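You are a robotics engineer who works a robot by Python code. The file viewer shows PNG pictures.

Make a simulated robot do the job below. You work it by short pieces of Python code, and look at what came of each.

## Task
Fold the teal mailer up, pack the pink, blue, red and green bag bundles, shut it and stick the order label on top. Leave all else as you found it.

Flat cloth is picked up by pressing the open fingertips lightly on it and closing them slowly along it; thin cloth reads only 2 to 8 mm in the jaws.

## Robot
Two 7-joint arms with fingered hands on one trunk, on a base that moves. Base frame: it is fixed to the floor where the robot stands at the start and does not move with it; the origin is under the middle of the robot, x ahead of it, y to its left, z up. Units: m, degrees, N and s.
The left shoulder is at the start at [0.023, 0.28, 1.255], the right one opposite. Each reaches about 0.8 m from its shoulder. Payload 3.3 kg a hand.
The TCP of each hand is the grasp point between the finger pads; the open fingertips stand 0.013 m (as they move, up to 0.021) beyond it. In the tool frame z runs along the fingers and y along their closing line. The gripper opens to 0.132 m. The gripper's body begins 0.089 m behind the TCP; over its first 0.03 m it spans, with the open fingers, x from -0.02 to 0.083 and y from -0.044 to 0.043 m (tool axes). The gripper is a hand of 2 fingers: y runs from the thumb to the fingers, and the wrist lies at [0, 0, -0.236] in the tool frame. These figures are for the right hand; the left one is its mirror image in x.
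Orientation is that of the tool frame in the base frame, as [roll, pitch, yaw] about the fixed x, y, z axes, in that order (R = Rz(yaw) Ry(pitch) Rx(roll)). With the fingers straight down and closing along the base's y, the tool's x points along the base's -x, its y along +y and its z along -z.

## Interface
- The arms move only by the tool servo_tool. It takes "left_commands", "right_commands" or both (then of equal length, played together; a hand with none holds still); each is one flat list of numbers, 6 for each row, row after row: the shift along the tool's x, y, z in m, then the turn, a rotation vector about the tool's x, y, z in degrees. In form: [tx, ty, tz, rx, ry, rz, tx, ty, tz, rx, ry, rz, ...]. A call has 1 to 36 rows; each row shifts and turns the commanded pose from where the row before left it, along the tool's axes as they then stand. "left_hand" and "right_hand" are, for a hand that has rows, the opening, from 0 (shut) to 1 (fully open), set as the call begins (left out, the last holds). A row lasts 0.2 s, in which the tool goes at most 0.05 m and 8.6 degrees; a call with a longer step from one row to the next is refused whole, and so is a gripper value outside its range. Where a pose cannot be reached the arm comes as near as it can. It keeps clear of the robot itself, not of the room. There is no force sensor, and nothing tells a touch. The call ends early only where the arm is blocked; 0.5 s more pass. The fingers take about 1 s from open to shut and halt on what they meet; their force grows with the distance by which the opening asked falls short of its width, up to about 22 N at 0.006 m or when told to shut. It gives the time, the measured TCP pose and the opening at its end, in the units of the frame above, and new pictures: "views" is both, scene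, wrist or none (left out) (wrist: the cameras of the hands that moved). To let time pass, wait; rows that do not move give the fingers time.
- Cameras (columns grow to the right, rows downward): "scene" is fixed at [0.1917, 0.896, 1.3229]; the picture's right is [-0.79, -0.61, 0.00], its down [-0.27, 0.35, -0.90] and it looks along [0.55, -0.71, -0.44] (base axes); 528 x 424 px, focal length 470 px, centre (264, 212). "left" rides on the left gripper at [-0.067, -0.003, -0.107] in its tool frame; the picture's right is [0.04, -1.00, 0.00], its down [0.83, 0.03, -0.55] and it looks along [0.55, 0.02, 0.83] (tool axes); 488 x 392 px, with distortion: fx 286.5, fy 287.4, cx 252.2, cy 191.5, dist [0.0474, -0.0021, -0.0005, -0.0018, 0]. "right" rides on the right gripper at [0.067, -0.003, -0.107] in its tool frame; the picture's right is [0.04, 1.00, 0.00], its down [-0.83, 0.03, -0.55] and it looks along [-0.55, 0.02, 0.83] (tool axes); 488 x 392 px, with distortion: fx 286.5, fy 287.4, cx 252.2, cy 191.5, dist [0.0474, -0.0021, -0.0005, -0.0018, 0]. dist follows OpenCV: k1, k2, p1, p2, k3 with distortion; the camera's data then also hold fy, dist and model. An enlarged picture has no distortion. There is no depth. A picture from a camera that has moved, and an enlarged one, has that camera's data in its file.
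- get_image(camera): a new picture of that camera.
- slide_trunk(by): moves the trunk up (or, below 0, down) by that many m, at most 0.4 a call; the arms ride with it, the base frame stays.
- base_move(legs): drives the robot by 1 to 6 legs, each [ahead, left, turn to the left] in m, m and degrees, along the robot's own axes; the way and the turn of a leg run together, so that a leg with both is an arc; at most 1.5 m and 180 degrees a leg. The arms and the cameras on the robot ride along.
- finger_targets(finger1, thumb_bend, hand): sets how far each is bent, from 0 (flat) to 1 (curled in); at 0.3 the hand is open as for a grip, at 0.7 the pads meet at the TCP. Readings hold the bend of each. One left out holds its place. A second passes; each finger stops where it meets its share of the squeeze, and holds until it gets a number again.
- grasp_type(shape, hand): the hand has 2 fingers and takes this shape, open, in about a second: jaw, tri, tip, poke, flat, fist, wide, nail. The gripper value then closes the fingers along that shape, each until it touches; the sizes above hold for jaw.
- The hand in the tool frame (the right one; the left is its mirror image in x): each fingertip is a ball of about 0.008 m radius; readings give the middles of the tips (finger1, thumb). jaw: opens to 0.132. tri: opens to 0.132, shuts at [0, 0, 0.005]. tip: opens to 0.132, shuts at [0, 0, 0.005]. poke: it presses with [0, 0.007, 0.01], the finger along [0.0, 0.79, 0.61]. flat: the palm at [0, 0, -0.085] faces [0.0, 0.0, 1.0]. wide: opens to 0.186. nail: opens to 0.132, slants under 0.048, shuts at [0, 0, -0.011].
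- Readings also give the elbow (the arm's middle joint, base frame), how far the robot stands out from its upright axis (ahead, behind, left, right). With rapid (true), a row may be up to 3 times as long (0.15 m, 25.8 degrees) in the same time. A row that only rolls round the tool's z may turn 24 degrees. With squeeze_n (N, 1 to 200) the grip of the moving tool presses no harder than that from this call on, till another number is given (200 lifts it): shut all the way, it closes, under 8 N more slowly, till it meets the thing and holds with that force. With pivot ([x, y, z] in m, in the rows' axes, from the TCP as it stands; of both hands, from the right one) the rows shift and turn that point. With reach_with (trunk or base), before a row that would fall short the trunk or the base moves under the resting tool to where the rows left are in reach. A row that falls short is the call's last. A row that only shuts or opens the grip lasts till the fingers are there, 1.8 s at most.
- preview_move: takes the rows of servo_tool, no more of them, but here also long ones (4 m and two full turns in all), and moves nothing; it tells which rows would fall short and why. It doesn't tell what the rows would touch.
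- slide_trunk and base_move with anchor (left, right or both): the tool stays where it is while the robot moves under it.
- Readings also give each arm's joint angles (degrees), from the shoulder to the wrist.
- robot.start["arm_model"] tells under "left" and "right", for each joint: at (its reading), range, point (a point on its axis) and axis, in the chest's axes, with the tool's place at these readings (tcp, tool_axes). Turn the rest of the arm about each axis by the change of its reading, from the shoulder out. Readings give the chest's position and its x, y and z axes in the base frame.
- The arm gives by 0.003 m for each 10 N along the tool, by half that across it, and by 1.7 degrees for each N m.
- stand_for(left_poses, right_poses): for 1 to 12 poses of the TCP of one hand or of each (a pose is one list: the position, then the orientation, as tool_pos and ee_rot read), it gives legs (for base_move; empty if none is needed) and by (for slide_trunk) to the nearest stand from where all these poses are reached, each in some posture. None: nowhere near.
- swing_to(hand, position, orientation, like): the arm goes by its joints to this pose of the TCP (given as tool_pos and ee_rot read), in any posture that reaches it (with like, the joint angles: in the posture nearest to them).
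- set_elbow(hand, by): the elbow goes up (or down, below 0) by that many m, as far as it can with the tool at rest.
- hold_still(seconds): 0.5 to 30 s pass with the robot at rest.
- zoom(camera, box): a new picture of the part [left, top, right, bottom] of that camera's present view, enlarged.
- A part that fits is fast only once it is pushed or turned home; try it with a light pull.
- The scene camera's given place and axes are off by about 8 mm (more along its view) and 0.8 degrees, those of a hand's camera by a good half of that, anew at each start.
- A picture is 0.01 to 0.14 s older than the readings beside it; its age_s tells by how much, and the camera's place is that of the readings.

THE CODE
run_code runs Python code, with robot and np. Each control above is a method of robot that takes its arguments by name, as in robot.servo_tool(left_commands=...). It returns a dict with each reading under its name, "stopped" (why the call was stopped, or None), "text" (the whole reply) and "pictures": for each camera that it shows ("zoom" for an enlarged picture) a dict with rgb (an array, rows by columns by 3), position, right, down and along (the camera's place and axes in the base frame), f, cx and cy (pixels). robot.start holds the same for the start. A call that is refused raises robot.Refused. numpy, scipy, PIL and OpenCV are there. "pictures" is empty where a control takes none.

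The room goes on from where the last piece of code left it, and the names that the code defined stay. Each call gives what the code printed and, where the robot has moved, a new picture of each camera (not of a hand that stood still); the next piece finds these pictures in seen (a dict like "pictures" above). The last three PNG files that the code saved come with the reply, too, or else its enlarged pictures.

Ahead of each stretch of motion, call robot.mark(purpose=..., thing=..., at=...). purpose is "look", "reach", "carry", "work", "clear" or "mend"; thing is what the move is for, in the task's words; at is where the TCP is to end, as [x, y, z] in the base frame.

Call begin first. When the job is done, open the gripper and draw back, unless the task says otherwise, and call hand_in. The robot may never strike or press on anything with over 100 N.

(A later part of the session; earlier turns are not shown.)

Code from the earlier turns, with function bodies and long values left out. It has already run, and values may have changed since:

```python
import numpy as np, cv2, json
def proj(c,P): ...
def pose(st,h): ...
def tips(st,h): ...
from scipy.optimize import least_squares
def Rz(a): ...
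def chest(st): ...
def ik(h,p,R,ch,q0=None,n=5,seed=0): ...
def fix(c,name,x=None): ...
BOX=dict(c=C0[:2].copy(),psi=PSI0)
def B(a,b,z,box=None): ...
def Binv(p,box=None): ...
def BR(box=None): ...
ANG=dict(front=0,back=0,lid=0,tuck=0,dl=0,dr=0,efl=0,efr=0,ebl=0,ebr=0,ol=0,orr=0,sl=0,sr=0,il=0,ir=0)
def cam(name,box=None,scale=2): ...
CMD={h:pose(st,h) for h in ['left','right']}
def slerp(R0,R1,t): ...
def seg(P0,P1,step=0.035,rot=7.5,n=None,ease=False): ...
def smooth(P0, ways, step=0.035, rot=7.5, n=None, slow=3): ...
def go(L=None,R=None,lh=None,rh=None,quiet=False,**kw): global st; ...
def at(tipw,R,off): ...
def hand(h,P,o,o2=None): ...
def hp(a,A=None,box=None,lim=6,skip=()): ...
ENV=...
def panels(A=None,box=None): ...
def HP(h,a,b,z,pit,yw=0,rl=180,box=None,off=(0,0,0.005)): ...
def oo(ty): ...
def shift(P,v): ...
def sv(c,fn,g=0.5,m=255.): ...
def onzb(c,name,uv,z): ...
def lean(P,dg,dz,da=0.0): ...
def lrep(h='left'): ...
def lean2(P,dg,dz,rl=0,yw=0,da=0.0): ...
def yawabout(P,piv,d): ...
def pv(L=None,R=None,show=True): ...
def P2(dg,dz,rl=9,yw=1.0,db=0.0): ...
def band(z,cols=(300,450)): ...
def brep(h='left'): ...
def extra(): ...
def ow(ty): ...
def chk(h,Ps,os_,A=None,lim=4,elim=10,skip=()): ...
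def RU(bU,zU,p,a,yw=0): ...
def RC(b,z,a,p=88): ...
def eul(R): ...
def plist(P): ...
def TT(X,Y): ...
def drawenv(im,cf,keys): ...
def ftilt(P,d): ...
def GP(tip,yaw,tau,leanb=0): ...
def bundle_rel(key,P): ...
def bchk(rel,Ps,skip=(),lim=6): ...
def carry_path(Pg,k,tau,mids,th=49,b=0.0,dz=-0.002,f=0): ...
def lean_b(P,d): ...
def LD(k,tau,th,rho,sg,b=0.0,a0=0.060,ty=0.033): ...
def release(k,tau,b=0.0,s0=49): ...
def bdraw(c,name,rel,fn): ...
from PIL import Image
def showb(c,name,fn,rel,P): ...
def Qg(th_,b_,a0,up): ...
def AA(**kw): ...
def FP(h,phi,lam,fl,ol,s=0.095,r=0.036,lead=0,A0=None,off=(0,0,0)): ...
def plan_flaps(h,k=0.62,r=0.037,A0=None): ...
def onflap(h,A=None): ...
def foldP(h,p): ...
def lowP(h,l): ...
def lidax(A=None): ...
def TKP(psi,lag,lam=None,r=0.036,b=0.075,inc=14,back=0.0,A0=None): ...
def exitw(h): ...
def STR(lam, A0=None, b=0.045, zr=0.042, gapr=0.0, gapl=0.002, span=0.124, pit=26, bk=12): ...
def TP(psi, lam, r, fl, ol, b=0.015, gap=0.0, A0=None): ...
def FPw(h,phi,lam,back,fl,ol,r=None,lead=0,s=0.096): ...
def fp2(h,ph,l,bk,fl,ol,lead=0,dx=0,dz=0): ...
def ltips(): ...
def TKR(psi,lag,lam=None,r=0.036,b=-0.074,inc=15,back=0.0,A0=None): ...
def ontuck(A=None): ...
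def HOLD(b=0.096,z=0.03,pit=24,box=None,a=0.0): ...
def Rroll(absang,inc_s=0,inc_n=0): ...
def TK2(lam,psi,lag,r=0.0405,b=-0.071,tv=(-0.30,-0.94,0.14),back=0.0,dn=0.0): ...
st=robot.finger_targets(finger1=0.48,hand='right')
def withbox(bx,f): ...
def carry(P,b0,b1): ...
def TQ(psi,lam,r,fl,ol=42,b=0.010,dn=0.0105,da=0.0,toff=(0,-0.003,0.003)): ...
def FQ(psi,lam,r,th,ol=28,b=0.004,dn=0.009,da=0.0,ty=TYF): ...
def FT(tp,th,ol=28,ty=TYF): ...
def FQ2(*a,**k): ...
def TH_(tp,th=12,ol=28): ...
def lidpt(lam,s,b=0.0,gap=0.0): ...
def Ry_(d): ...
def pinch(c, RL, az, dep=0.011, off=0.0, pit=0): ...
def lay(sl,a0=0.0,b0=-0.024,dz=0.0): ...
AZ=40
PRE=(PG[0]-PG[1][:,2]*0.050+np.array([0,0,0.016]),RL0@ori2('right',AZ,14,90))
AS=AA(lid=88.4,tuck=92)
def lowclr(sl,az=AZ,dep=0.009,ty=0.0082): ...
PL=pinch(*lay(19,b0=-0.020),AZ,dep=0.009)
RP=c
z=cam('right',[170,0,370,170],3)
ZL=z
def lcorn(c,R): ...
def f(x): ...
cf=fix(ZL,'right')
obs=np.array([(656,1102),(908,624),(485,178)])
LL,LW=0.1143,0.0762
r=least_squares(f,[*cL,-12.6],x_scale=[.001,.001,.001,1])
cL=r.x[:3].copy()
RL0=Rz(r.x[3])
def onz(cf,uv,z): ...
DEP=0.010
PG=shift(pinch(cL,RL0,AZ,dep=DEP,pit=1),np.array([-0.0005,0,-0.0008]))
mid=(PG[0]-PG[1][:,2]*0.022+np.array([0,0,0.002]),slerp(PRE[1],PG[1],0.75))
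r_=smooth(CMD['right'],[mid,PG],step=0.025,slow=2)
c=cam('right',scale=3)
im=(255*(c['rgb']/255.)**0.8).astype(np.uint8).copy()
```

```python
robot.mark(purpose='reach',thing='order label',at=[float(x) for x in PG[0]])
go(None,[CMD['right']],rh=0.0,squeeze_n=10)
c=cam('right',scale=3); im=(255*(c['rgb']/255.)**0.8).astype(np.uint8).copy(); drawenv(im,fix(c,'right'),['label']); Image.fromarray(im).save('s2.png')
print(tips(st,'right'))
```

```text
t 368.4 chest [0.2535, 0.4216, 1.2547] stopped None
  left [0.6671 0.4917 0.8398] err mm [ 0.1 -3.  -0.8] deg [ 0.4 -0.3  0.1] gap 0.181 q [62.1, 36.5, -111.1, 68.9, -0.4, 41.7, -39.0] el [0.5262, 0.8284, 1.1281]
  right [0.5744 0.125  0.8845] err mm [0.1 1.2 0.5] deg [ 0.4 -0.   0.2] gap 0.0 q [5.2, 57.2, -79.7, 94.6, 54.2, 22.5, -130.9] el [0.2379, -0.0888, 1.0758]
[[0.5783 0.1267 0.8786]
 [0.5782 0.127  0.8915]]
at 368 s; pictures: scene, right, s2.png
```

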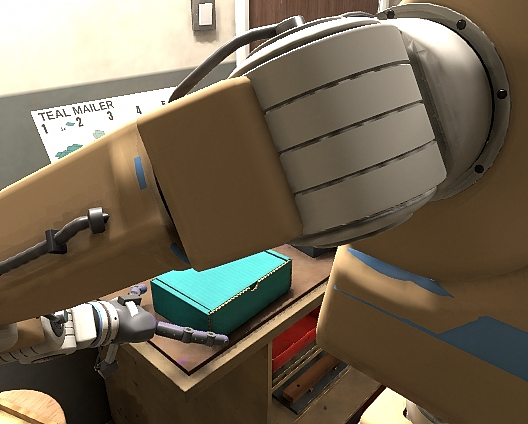

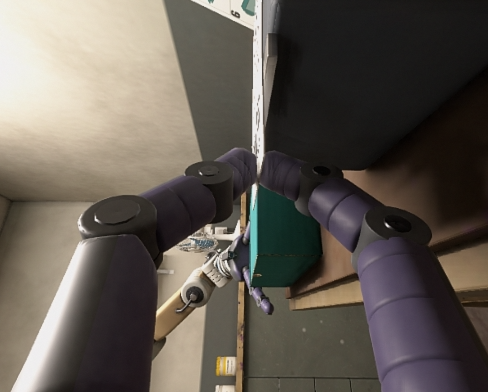

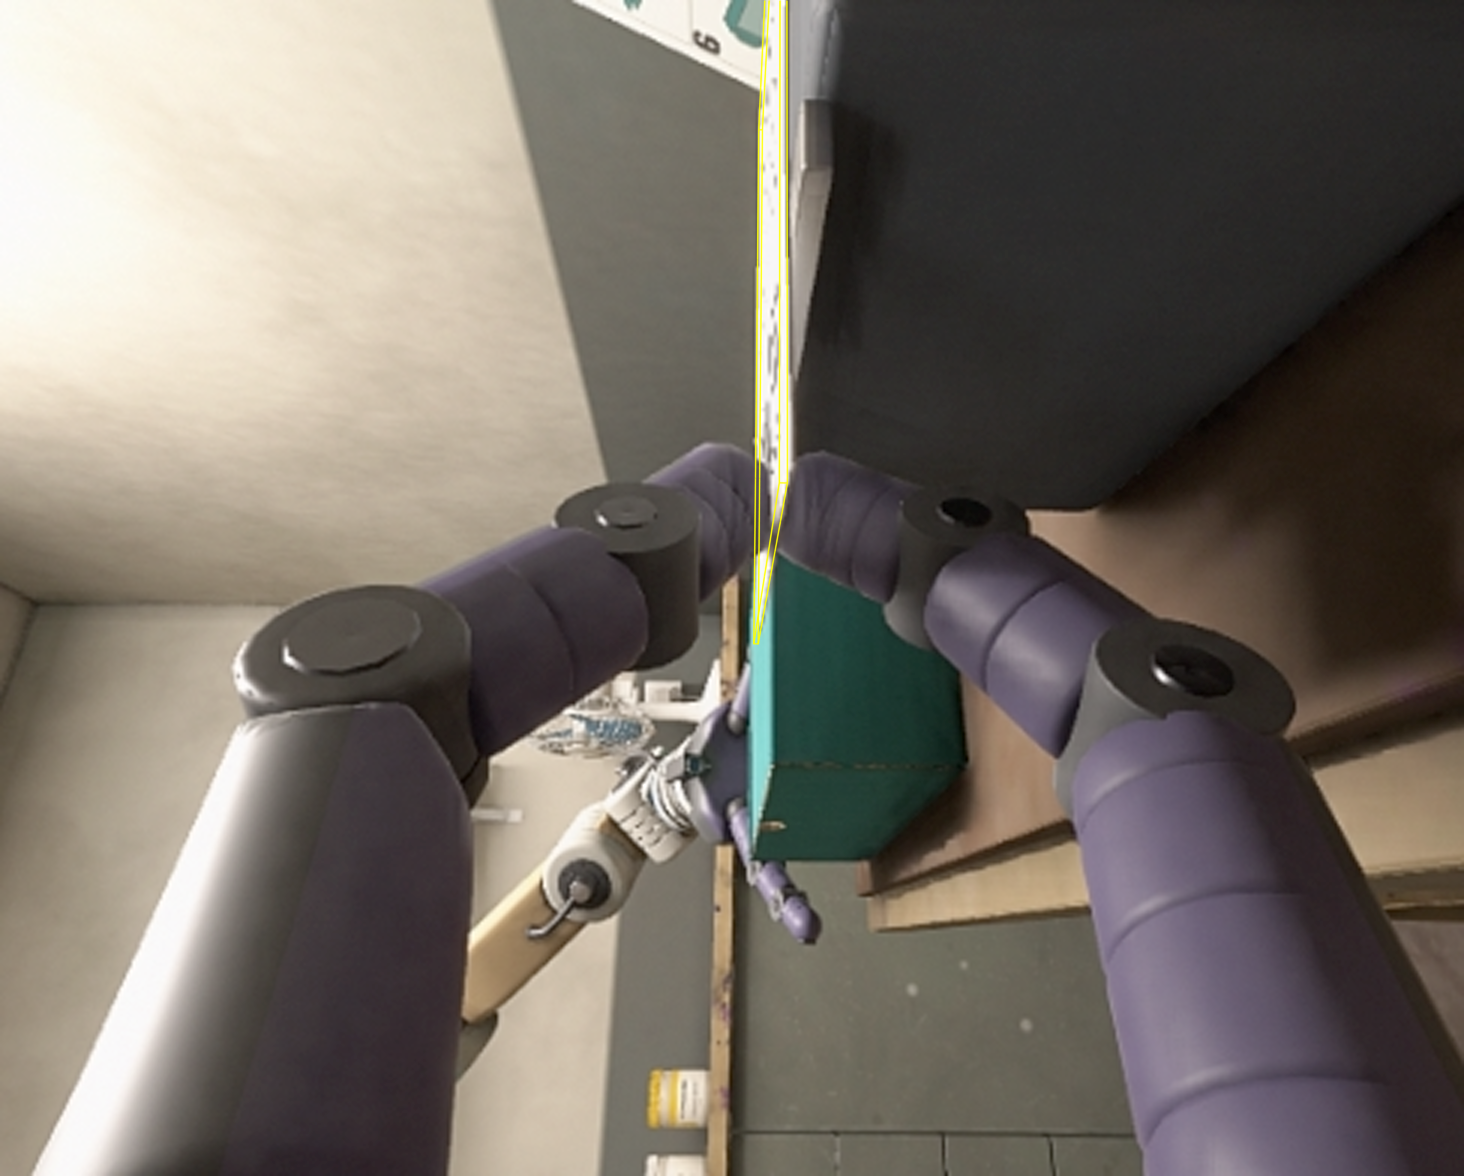

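```python
pm,Rm=pose(st,'right')
REL=(Rm.T@(cL-pm),Rm.T@RL0)
def lab_of(P): return (P[0]+P[1]@REL[0],P[1]@REL[1])
def hand_of(c,R):
    Rh=R@REL[1].T;return (c-Rh@REL[0],Rh)
up=(CMD['right'][0]+np.array([-0.004,0.004,0.032]),CMD['right'][1])
rR=[(CMD['right'][0]+(up[0]-CMD['right'][0])*t,up[1]) for t in (0.12,0.35,0.68,1.0)]
LU=HP('left',0.004,0.100,0.092,40,0,180)
rL=seg(CMD['left'],LU,n=4)
chk('left',rL,oo(0.098),A=AS,lim=8,elim=15)
robot.mark(purpose='carry',thing='order label',at=[float(x) for x in PL[0]])
if pv(rL,rR): go(rL,rR)
c=cam('right',scale=3); RP3=c
cl_,Rl_=lab_of(pose(st,'right')); ENV['label']=(cl_,Rl_,np.array([LL/2,LW/2,0.0004]))
im=(255*(c['rgb']/255.)**0.8).astype(np.uint8).copy(); drawenv(im,fix(c,'right'),['label']); Image.fromarray(im).save('s2.png')
```

```text
4 rows | ['every row is in reach']
t 370.0 chest [0.2534, 0.4214, 1.2547] stopped None
  left [0.6762 0.4981 0.9091] err mm [-0.7 -2.2  0.7] deg [ 0.1 -0.5 -0. ] gap 0.181 q [83.4, 42.0, -114.4, 91.5, -19.4, 23.0, -31.5] el [0.5429, 0.8516, 1.2144]
  right [0.5699 0.1274 0.9168] err mm [-0.4 -0.4  0.8] deg [ 0.4 -0.   0.2] gap 0.0 q [5.3, 62.5, -80.3, 104.7, 53.5, 18.9, -134.6] el [0.2337, -0.1069, 1.0984]
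at 370 s; pictures: scene, right, left, s2.png
```

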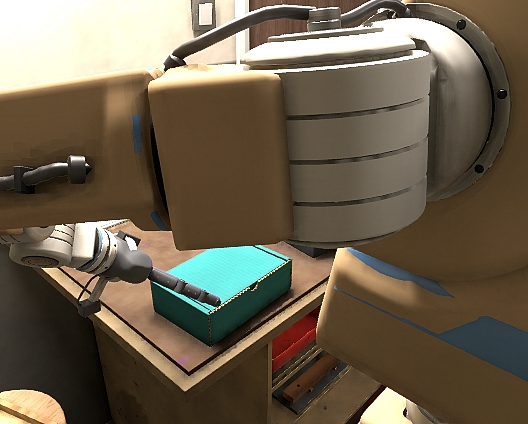

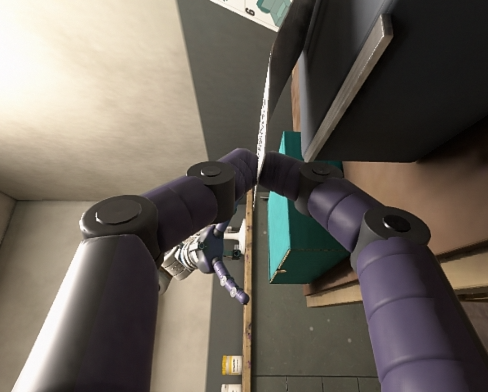

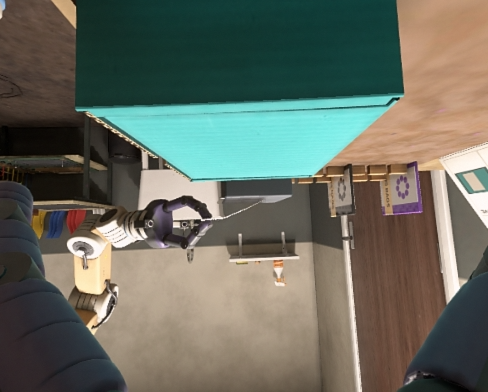

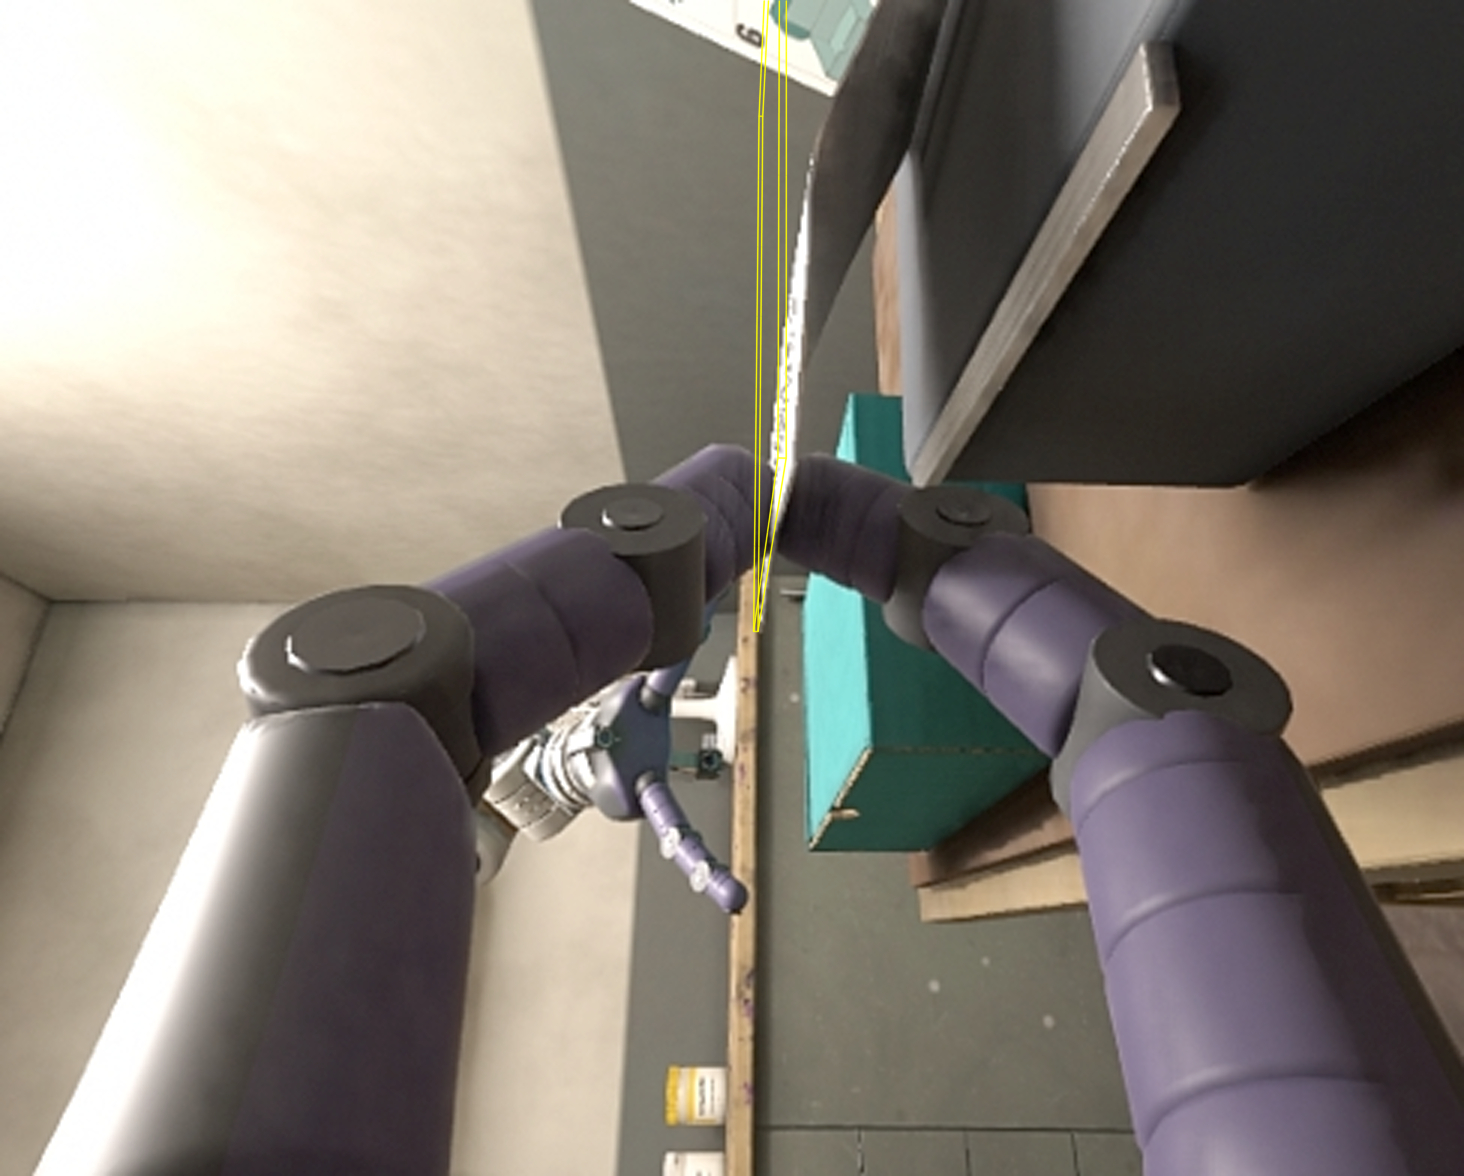

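```python
z=cam('left',[190,165,310,261],3); sv(z,'s3.png',0.8); ZD=z
z2=cam('right',[200,0,400,160],2); sv(z2,'s2.png',0.6)
```

```text
at 370 s; pictures: s3.png, s2.png
```

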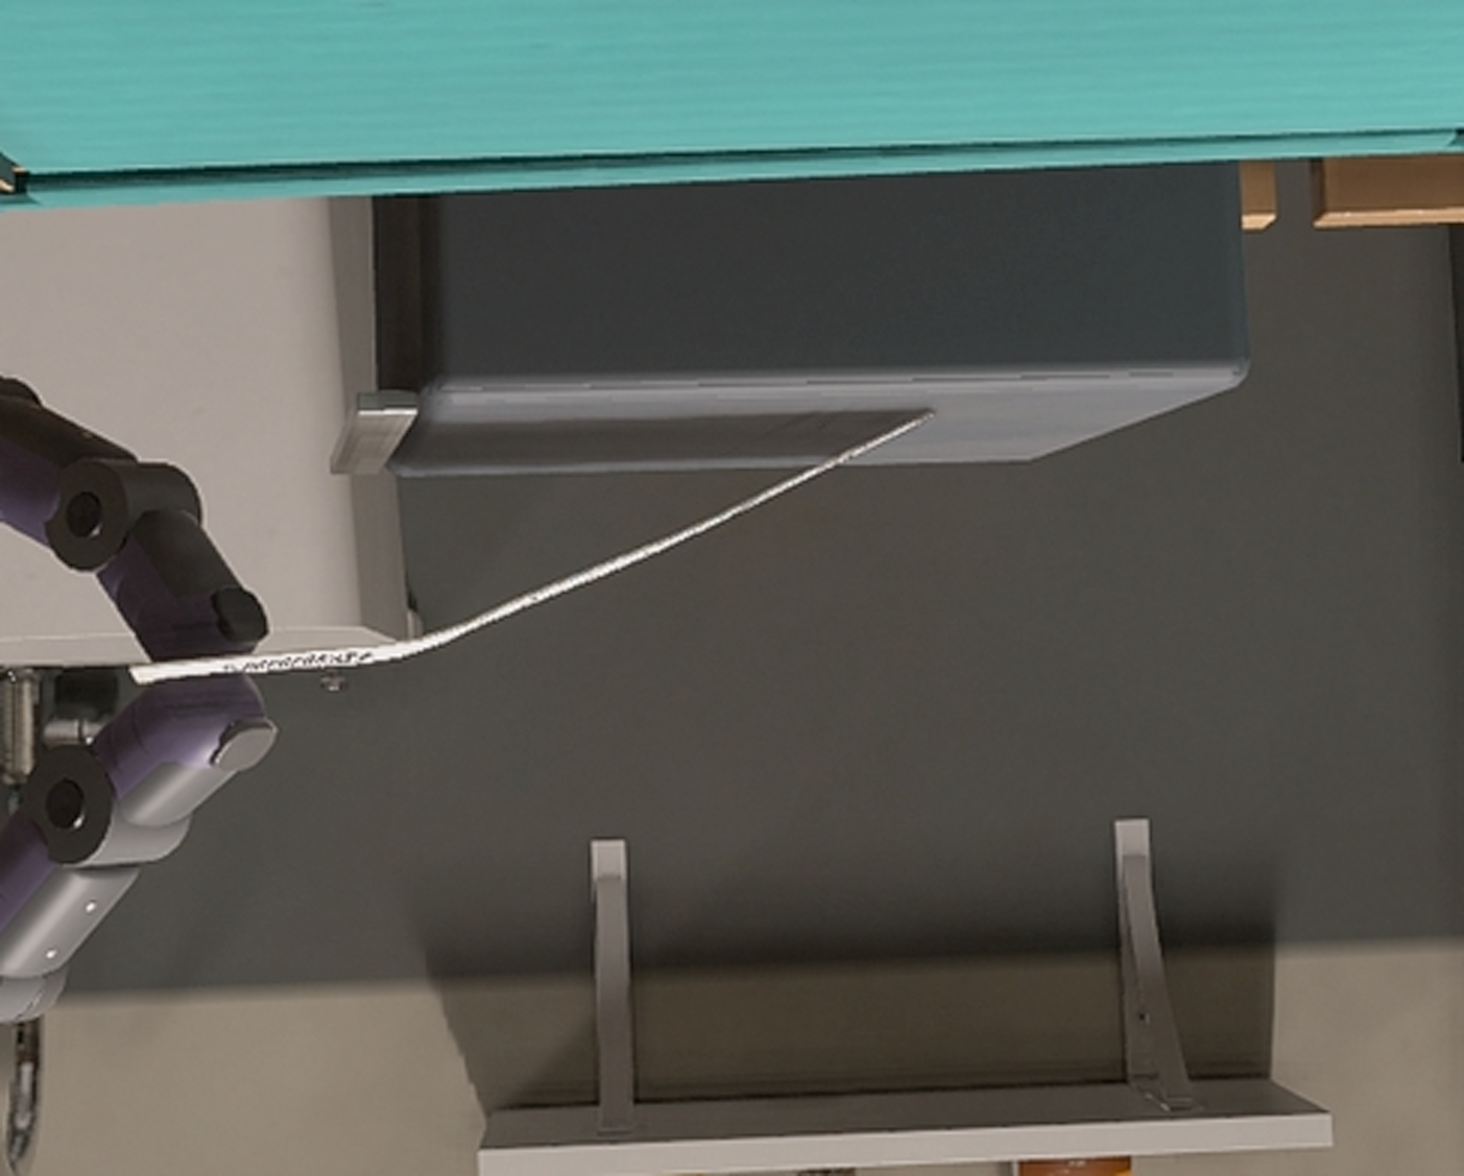

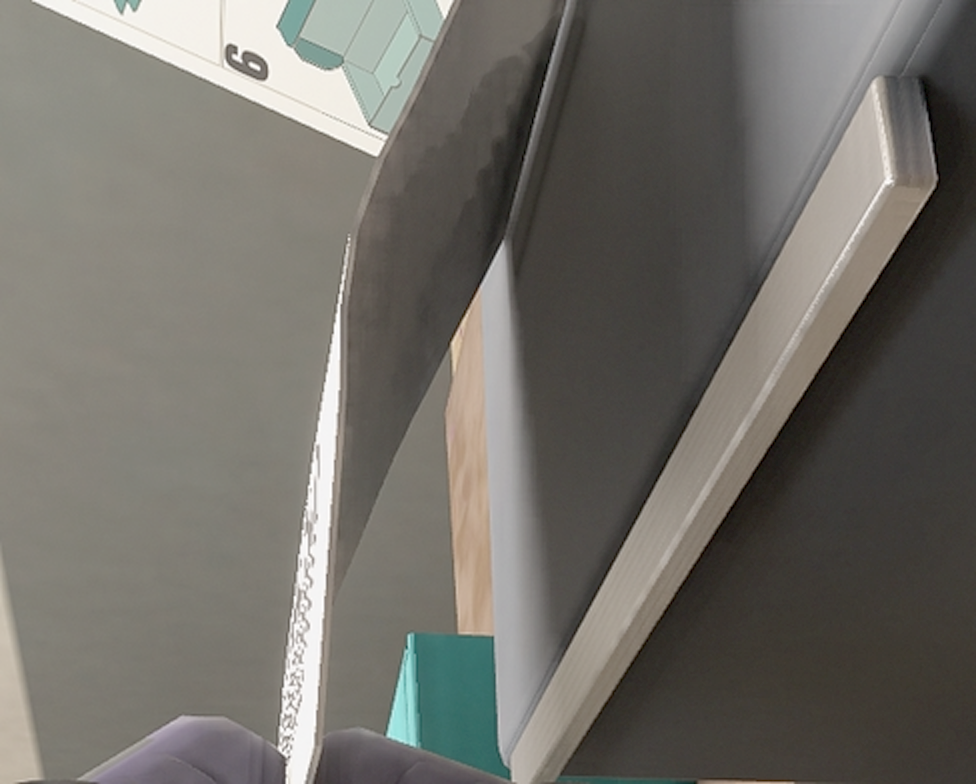

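```python
Pn=panels(AA(lid=88.3,back=90,tuck=90))
for k in ('lid','tuck','dl'): print(k,np.round([Binv(p) for p in Pn[k][1]],4).tolist())
zb=cam('left',[50,60,430,200],3); sv(zb,'s3.png',0.8); ZB=zb; print(zb['rgb'].shape)
zs_=cam('scene',[135,230,305,366],3); sv(zs_,'s1.png',0.9); ZS2=zs_
```

```text
lid [[0.0695, -0.093, 0.0605], [-0.0655, -0.093, 0.0645], [-0.0655, 0.093, 0.0645], [0.0695, 0.093, 0.0605]]
tuck [[-0.0639, -0.088, 0.066], [-0.0651, -0.088, 0.026], [-0.0655, -0.081, 0.014], [-0.0656, -0.068, 0.009], [-0.0656, 0.068, 0.009], [-0.0655, 0.081, 0.014], [-0.0651, 0.088, 0.026], [-0.0639, 0.088, 0.066]]
dl [[0.0665, 0.0915, 0.062], [0.0631, 0.0919, 0.0501], [0.0538, 0.0924, 0.0374], [0.0312, 0.093, 0.0201], [0.0079, 0.0934, 0.0098], [-0.0411, 0.0934, 0.0112], [-0.0574, 0.0915, 0.0657]]
(1176, 1464, 3)
at 370 s; pictures: s3.png, s1.png
```

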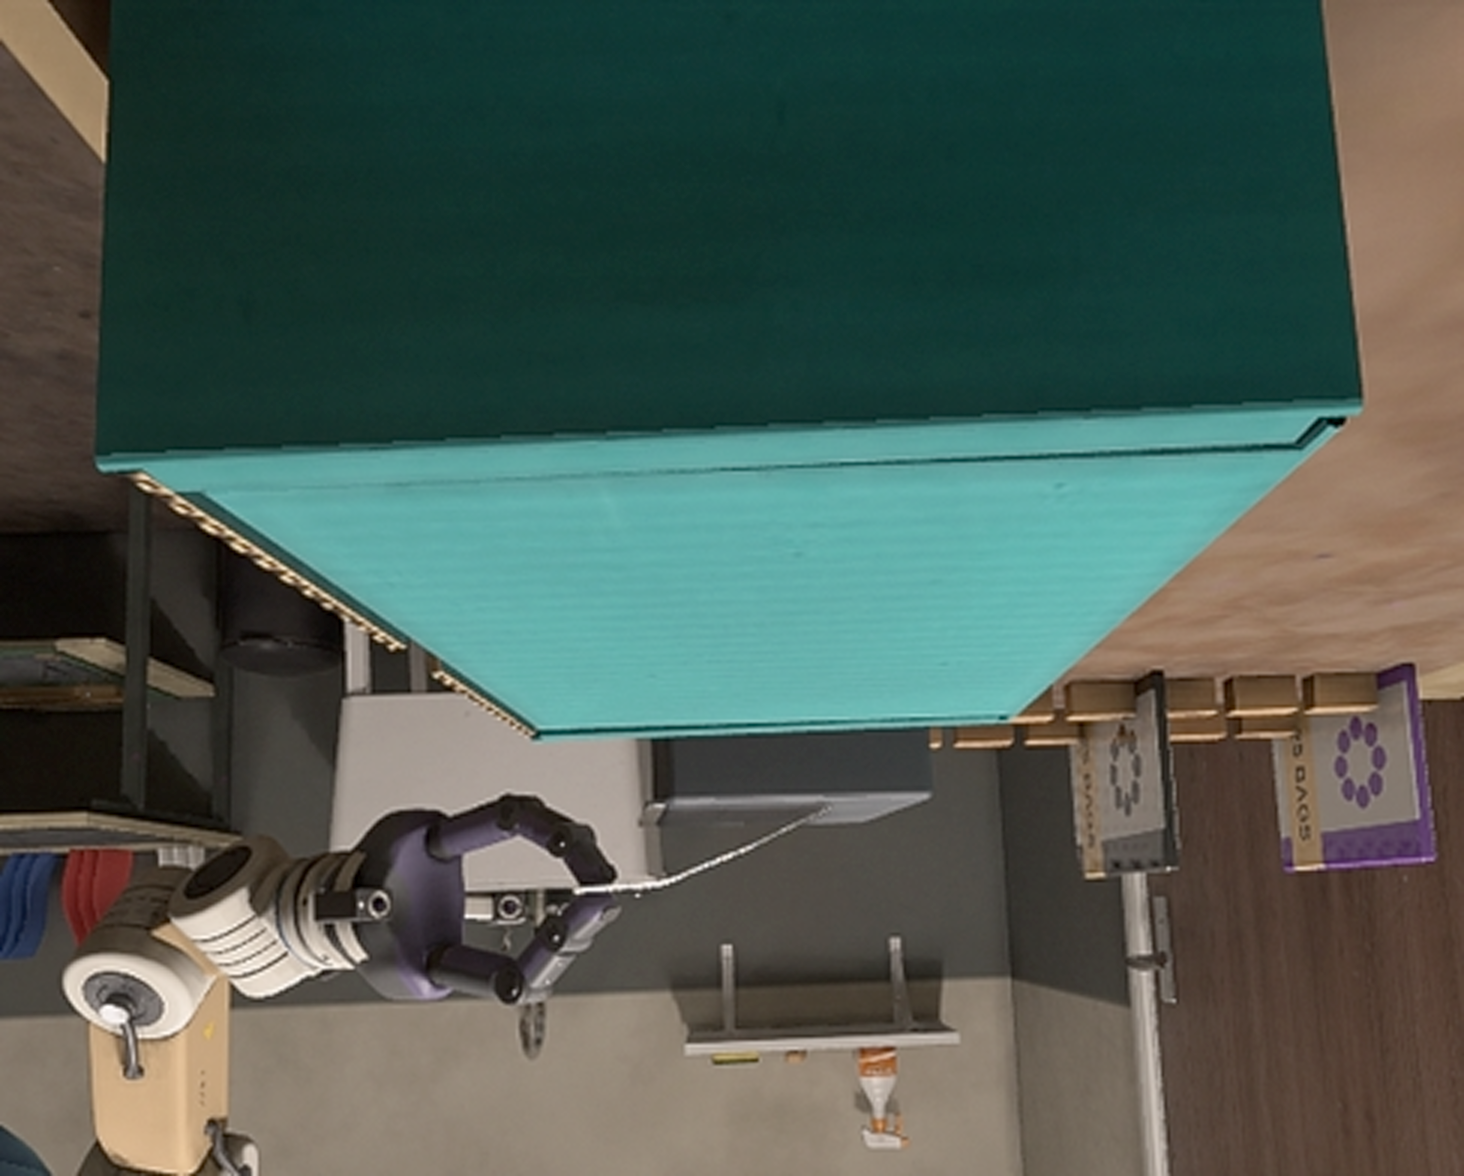

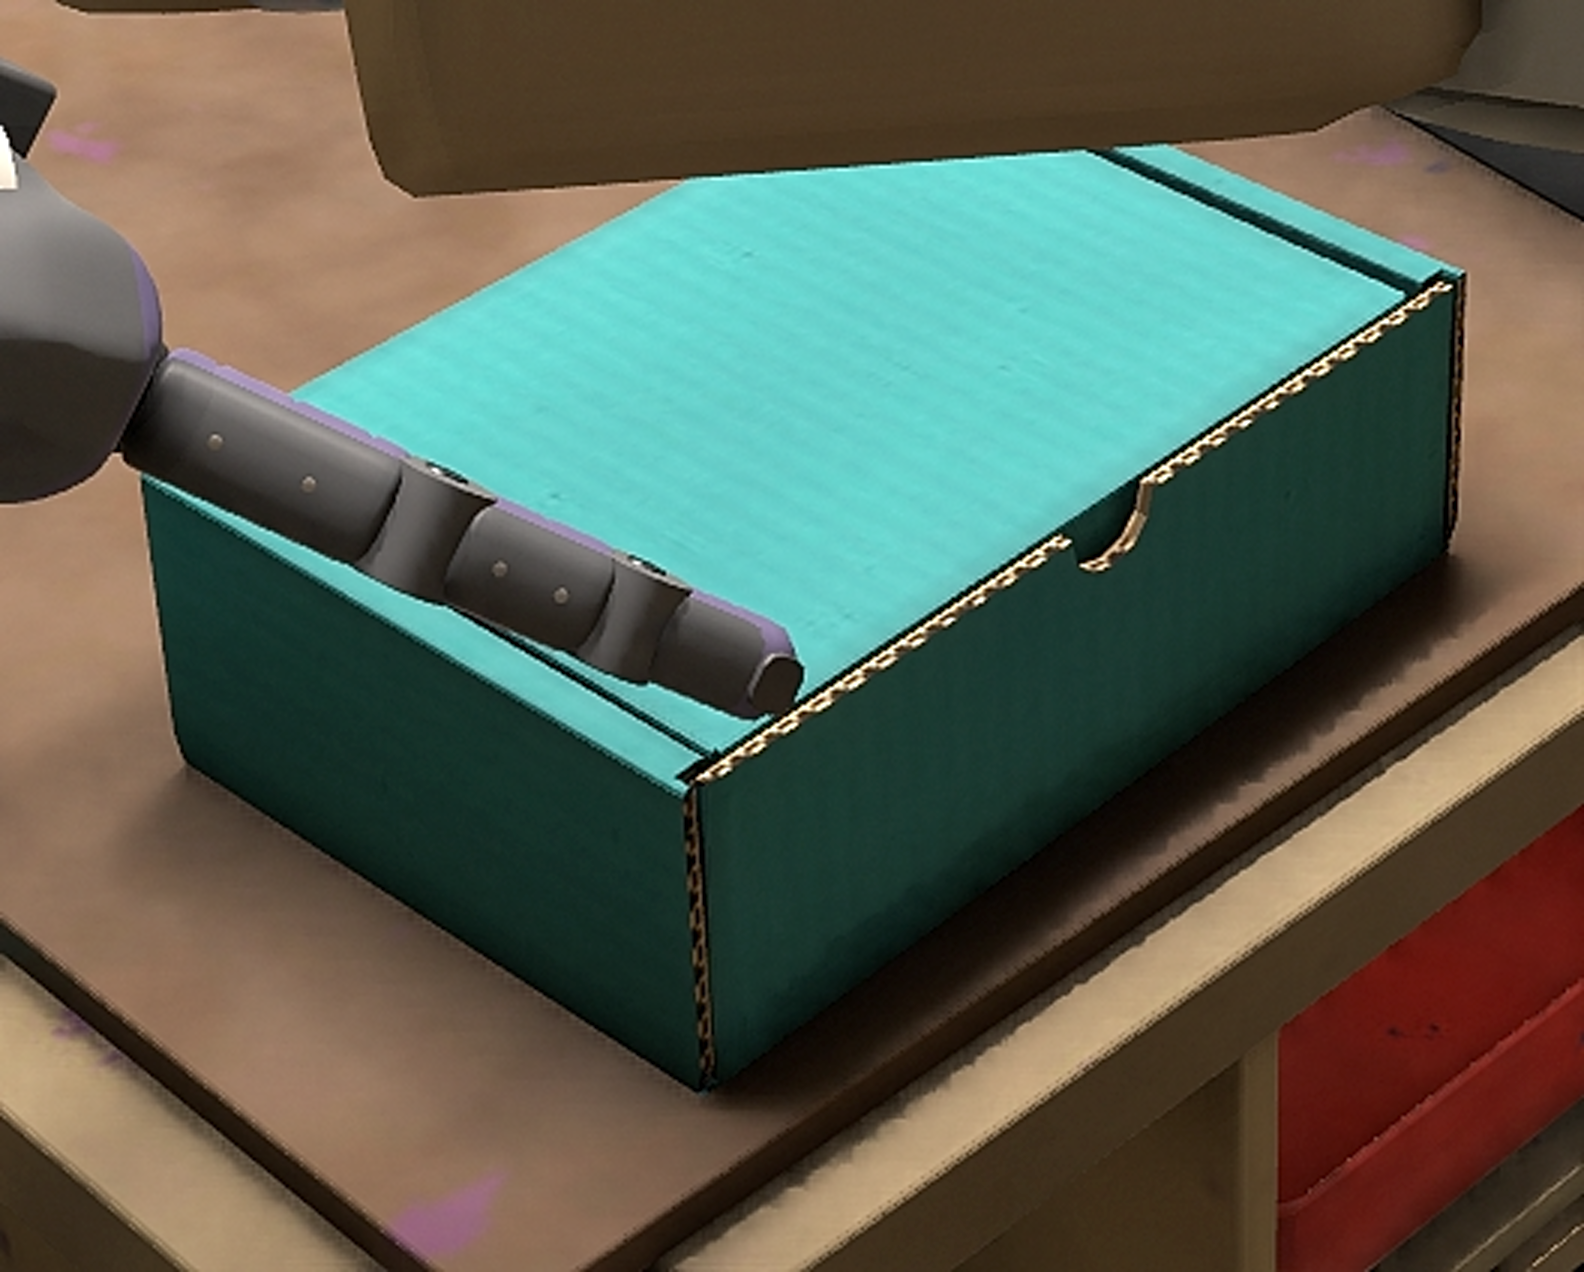

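```python
Pn=panels(AA(lid=90,back=90,tuck=90))
for k in ('ol','sl','front'): print(k,np.round([Binv(p) for p in Pn[k][1]],4).tolist())
cfl=fix(ZB,'left');cfs=fix(ZS2,'scene')
ob=[(cfl,(97,466),(-1,1,1)),(cfl,(1361,407),(1,1,1)),(cfl,(535,741),(-1,-1,1)),(cfl,(1012,722),(1,-1,1))]
obs_=[(cfs,(692,790),(-1,1,1)),(cfs,(1464,272),(-1,-1,1)),(cfs,(143,478),(1,1,1)),(cfs,(184,762),(1,1,0)),(cfs,(700,1090),(-1,1,0))]
def fb(x,ob):
    bx=dict(c=x[:2],psi=x[2]);r=[]
    for cf,uv,(sa,sb,t) in ob:
        p=B(sa*x[4],sb*x[5],x[3] if t else -0.001,bx);r+=list((proj(cf,p)[0]-uv)*np.linalg.norm(p-cf['position'])/cf['f']*1000)
    return np.r_[r,(x[4]-0.0695)*2000,(x[5]-0.1055)*2000]
for o in (ob,obs_,ob+obs_):
    r=least_squares(fb,[*BOX['c'],BOX['psi'],0.063,0.0695,0.1055],args=(o,),x_scale=[.001,.001,1,.001,.001,.001]);print(np.round(r.x,4),np.round(r.fun,1))
```

```text
ol [[-0.0705, 0.1025, -0.0015], [-0.0705, 0.1024, 0.062], [0.0705, 0.1024, 0.062], [0.0705, 0.1025, -0.0015]]
sl [[-0.0665, 0.1039, 0.0605], [-0.0665, 0.0969, 0.0605], [0.0665, 0.0969, 0.0605], [0.0665, 0.1039, 0.0605]]
front [[-0.068, -0.1005, -0.0015], [-0.0683, -0.1005, 0.0615], [-0.0683, 0.1005, 0.0615], [-0.068, 0.1005, -0.0015]]
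[ 0.6645  0.3966 -2.4534  0.0605  0.0699  0.1053] [-0.  -0.2  0.1 -0.6  0.8  0.8 -0.8  0.2  0.7 -0.5]
[ 0.6667  0.3967 -2.0311  0.0616  0.0696  0.1053] [-1.2  0.5  0.1 -0.9  0.6  0.4 -0.3 -0.5  0.8  0.3  0.1 -0.4]
[ 0.6652  0.3975 -2.4226  0.0614  0.0696  0.105 ] [ 0.6  0.4  1.  -0.1  1.5  1.4 -0.1  0.9 -1.3  1.6  1.   0.8  1.2  0.9  0.2 -0.1  0.7  1.2  0.2 -1. ]
at 370 s; pictures: none, as the robot has not moved
```

```python
BOX['c']=np.array([0.6655,0.3970]);BOX['psi']=-2.4
ANG.update(lid=90.8,back=90.0,tuck=90,front=90.0);AS=dict(ANG)
from scipy.optimize import minimize
SG=LL/3;DEP=0.0095;ZLID=0.0615;BL=-0.020;AF=0.0575
def chain(h,ph0):
    # returns a-offsets from the pinch and heights over the lid of near edge, hinge 1, hinge 2, far edge
    def pts(t):
        an=np.radians(ph0+2)+np.array([0,t[0],t[0]+t[1]]);P=[np.array([-DEP*np.cos(an[0]),h+DEP*np.sin(an[0])])]
        for a_ in an: P.append(P[-1]+SG*np.array([np.cos(a_),-np.sin(a_)]))
        return np.array(P)
    E=lambda t:0.5*6.4*(t@t)+((pts(t)[1,1]+2*pts(t)[2,1]+pts(t)[3,1])/2)/SG
    r=minimize(E,[0,0],method='SLSQP',constraints=dict(type='ineq',fun=lambda t:pts(t)[2:,1]/SG),options=dict(ftol=1e-12));return pts(r.x)
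PINCH_T=REL[0]+REL[1]@np.array([-LL/2+DEP,0,0]);print('pinch in tool',PINCH_T)
def layP(h,ph0,af=None,b=None,dpsi=0,D=None):
    af=AF if af is None else af;b=BL if b is None else b
    D=chain(h,ph0)[3,0] if D is None else D
    R=BR()@Rz(dpsi)@Ry_(ph0);Rh=R@REL[1].T
    return at(B(af-D,b,ZLID+h),Rh,PINCH_T)
for ph in (18,22,26,30):
    for h in (0.018,0.022,0.026):
        P=layP(h,ph);print(ph,h,np.round(chain(h,ph)[:,1]*1000,1),round(chain(h,ph)[3,0]*1000,1),hp(hand('right',P,oo(0.0065)),AS,lim=30)[:2],ik('right',*P,chest(st),q0=[5,62,-80,104,53,19,-134],n=1)[:2])
```

```text
pinch in tool [ 0.0009 -0.0002  0.0044]
18 0.018 [21.2  8.2  1.1 -0. ] 102.4 [('front', 'f1 l1', -8), ('lid', 'f1 l1', -6)] (37, array([  33,   32,  -99,  107,   39,  -21, -134]))
18 0.022 [25.2 12.2  3.5  0. ] 101.9 [('front', 'f1 l1', -5), ('lid', 'f1 l1', -2)] (36, array([  33,   32,  -99,  108,   38,  -22, -134]))
18 0.026 [29.2 16.2  6.   0. ] 101.2 [('front', 'f1 l1', -1), ('lid', 'f1 l1', 1)] (35, array([  34,   32,  -99,  109,   38,  -22, -134]))
22 0.018 [21.9  6.4  0.  -0. ] 101.8 [('front', 'f1 l1', -6), ('lid', 'f1 l1', -4)] (35, array([  33,   33,  -97,  109,   33,  -25, -131]))
22 0.022 [25.9 10.4  1.9  0. ] 101.3 [('front', 'f1 l1', -3), ('lid', 'f1 l1', -1)] (34, array([  34,   33,  -96,  110,   33,  -25, -131]))
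22 0.026 [29.9 14.4  4.3  0. ] 100.7 [('front', 'f1 l1', 1), ('lid', 'f1 l1', 3)] (33, array([  34,   33,  -96,  111,   33,  -26, -131]))
26 0.018 [22.5  4.6  0.   0. ] 101.2 [('front', 'f1 l1', -4), ('lid', 'f1 l1', -3)] (33, array([  34,   34,  -93,  111,   27,  -28, -126]))
26 0.022 [26.5  8.6  0.3  0. ] 100.5 [('front', 'f1 l1', -1), ('lid', 'f1 l1', 1)] (32, array([  34,   34,  -93,  112,   27,  -29, -126]))
26 0.026 [30.5 12.6  2.7  0. ] 100.1 [('front', 'f1 l1', 3), ('lid', 'f1 l1', 5)] (31, array([  34,   34,  -93,  113,   26,  -29, -126]))
30 0.018 [23.   2.8 -0.   0. ] 100.3 [('front', 'f1 l1', -2), ('lid', 'f1 l1', -1)] (31, array([  33,   34,  -89,  113,   20,  -31, -121]))
30 0.022 [27.   6.8 -0.  -0. ] 99.8 [('front', 'f1 l1', 2), ('lid', 'f1 l1', 3)] (30, array([  34,   35,  -89,  114,   19,  -32, -121]))
30 0.026 [31.  10.8  1.1  0. ] 99.2 [('front', 'f1 l1', 5), ('lid', 'f1 l1', 7)] (30, array([  34,   35,  -88,  114,   19,  -33, -120]))
at 370 s; pictures: none, as the robot has not moved
```

```python
P0=CMD['right']
HOV=layP(0.056,12)
wa=(P0[0]+np.array([0.002,0.02,0.018]),slerp(P0[1],HOV[1],0.05))
wb=(P0[0]*0.35+HOV[0]*0.65+np.array([0,0,0.016]),slerp(P0[1],HOV[1],0.6))
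rR=smooth(P0,[wa,wb,HOV],step=0.035)
LH=HP('left',0.038,0.040,0.0615+0.036,50,0,180)
rL=seg(CMD['left'],LH,n=len(rR)-2)
print(len(rR),np.round([p[0] for p in rR],3).tolist(),chain(0.056,12))
ENV.pop('label',None)
chk('right',rR,0.0,A=AS,lim=10,elim=12);chk('left',rL,0.0,A=AS,lim=12,elim=15)
robot.mark(purpose='carry',thing='order label',at=[float(x) for x in layP(0.026,30)[0]])
LAY=[layP(h,ph) for h,ph in [(0.048,13),(0.040,18),(0.033,24),(0.028,28),(0.026,30)]]
ok=pv(rL+[LH]*2+seg(LH,HP('left',0.038,-0.02,0.0615+0.006,50,0,180),n=5),rR+LAY)
if ok and pv(rL,rR): go(rL,rR,lh=0.0)
c=cam('left',scale=3); sv(c,'s3.png',0.8); LC=c
c=cam('scene',[135,215,335,375],2); sv(c,'s1.png',0.9)
```

```text
9 [[0.575, 0.157, 0.933], [0.583, 0.191, 0.936], [0.591, 0.225, 0.938], [0.599, 0.258, 0.94], [0.607, 0.292, 0.941], [0.614, 0.326, 0.938], [0.62, 0.351, 0.934], [0.624, 0.368, 0.932], [0.625, 0.377, 0.931]] [[-0.0092  0.0583]
 [ 0.0278  0.0491]
 [ 0.0609  0.0304]
 [ 0.0928  0.0095]]
14 rows | ['every row is in reach']
9 rows | ['every row is in reach']
t 373.0 chest [0.2538, 0.4215, 1.2546] stopped None
  left [0.7056 0.4364 0.9143] err mm [ 0.3 -2.2 -0.2] deg [ 0.1 -0.6 -0.1] gap 0.1049 q [88.7, 25.6, -113.0, 82.9, -29.4, 18.3, -22.7] el [0.5783, 0.7742, 1.2366]
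  right [0.6247 0.3775 0.933 ] err mm [-0.7  1.   1.6] deg [-0.1 -0.5  0.1] gap 0.0 q [23.0, 32.9, -83.9, 112.4, 31.9, -18.1, -146.3] el [0.3301, -0.0008, 1.016]
at 375 s; pictures: scene, right, left, s3.png, s1.png
```

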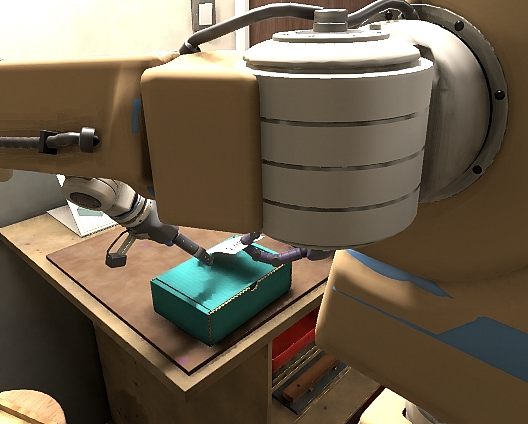

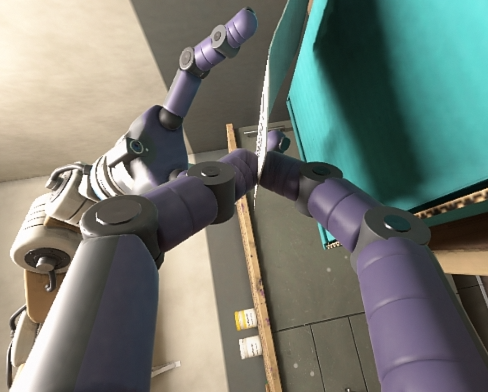

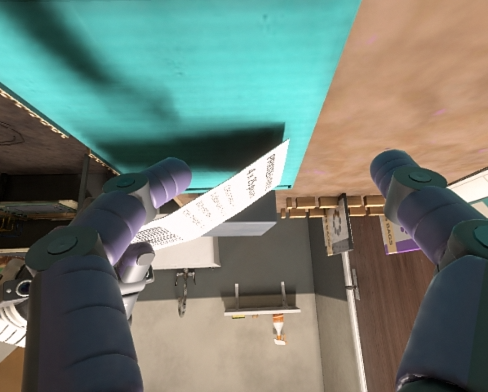

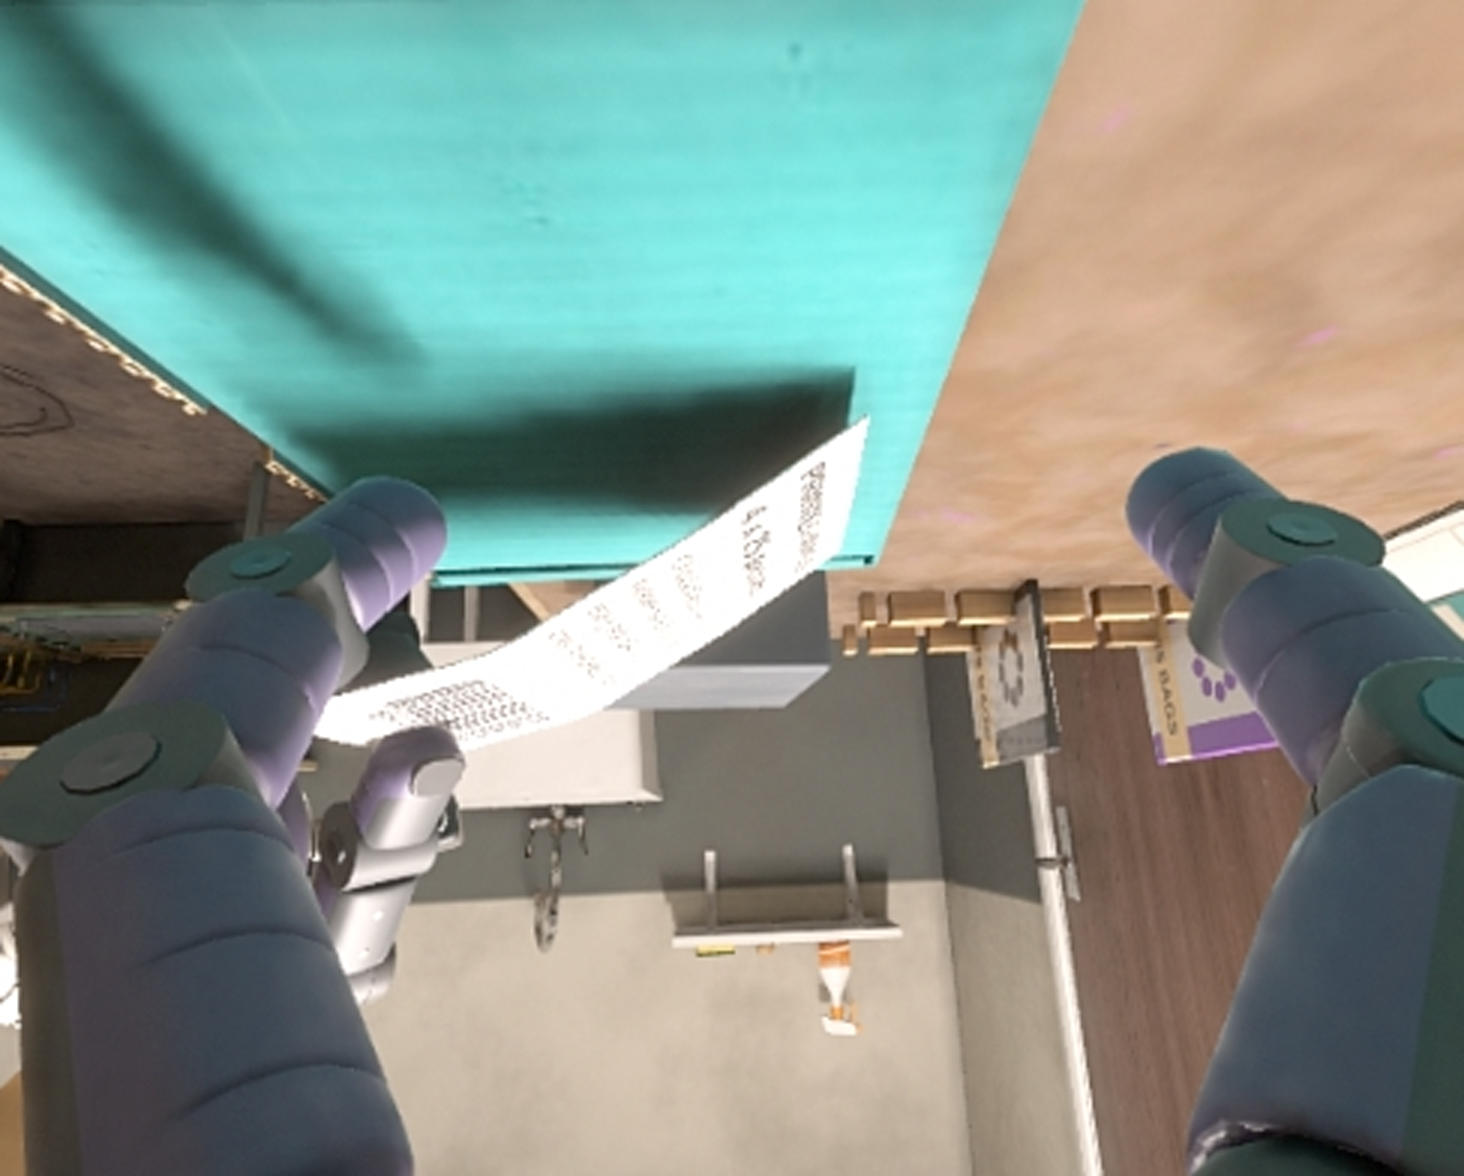

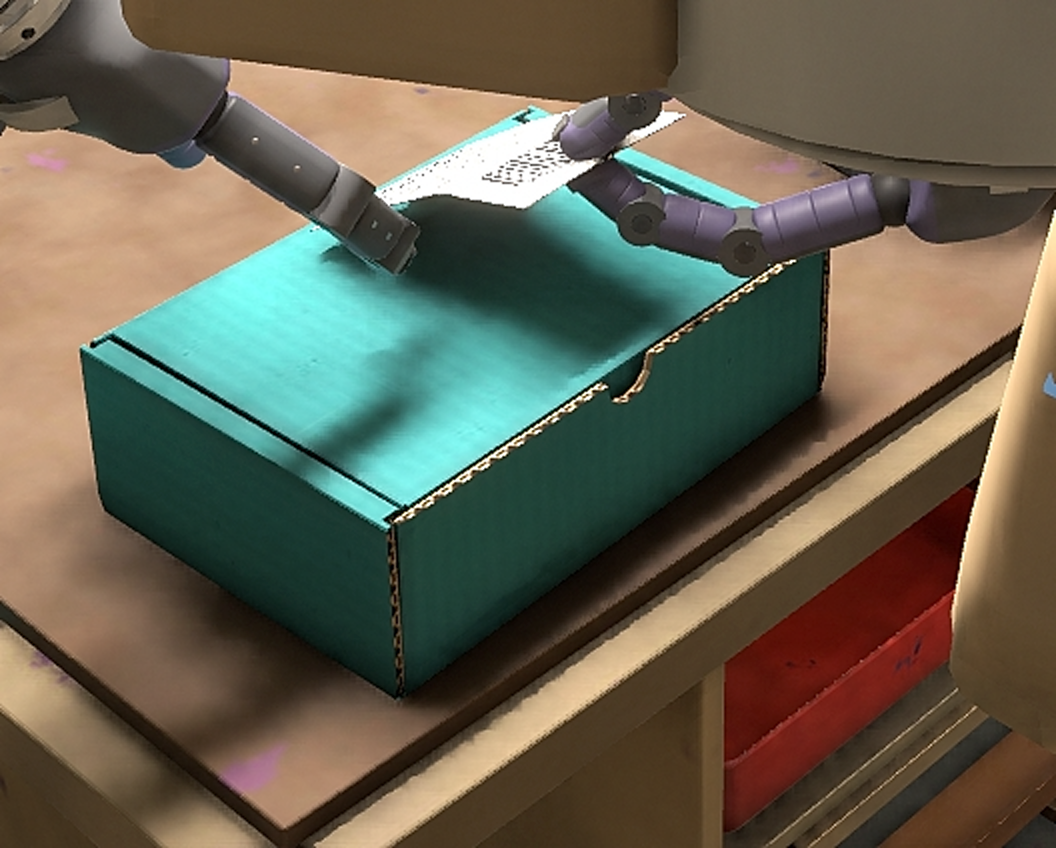

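```python
print(st['text'])
g=robot.get_image(camera='left'); print({k:v for k,v in g.items() if k not in('pictures',)})
```

```text
clock: 373.0
left_tool_pos: [0.7056, 0.4364, 0.9143]
left_ee_rot: [-179.2, -39.9, -93.0]
left_finger_gap: 0.1049
left_shape: wide
left_bend: [0.4, 0.37]
left_fingertips: [[-0.0003, 0.058, 0.005], [0.0004, -0.0615, 0.0052]]
left_joint angles: [88.7, 25.6, -113.0, 82.9, -29.4, 18.3, -22.7]
left_elbow: [0.5783, 0.7742, 1.2366]
right_tool_pos: [0.6247, 0.3775, 0.933]
right_ee_rot: [-99.7, 7.6, -52.7]
right_finger_gap: 0.0
right_shape: wide
right_bend: [0.71, 0.7]
right_fingertips: [[0.0003, 0.0058, 0.0043], [0.0, -0.0062, 0.0041]]
right_joint angles: [23.0, 32.9, -83.9, 112.4, 31.9, -18.1, -146.3]
right_elbow: [0.3301, -0.0008, 1.016]
left joints allow a turn about the tool's z of: [170.0, -220.0]
right joints allow a turn about the tool's z of: [340.0, -30.0]
trunk travel left (down, up): [-0.537, 0.224]
robot x, y, heading: [0.2492, 0.4199, -5.7]
stands out: [0.529, 0.308, 0.456, 0.475]
chest position: [0.2538, 0.4215, 1.2546]
chest axes: [[0.995, -0.099, -0.0159], [0.099, 0.9951, 0.0], [0.0159, -0.0016, 0.9999]]
{'stopped': None, 'text': 'taken', 'taken': ''}
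at 377 s; pictures: none, as the robot has not moved
```

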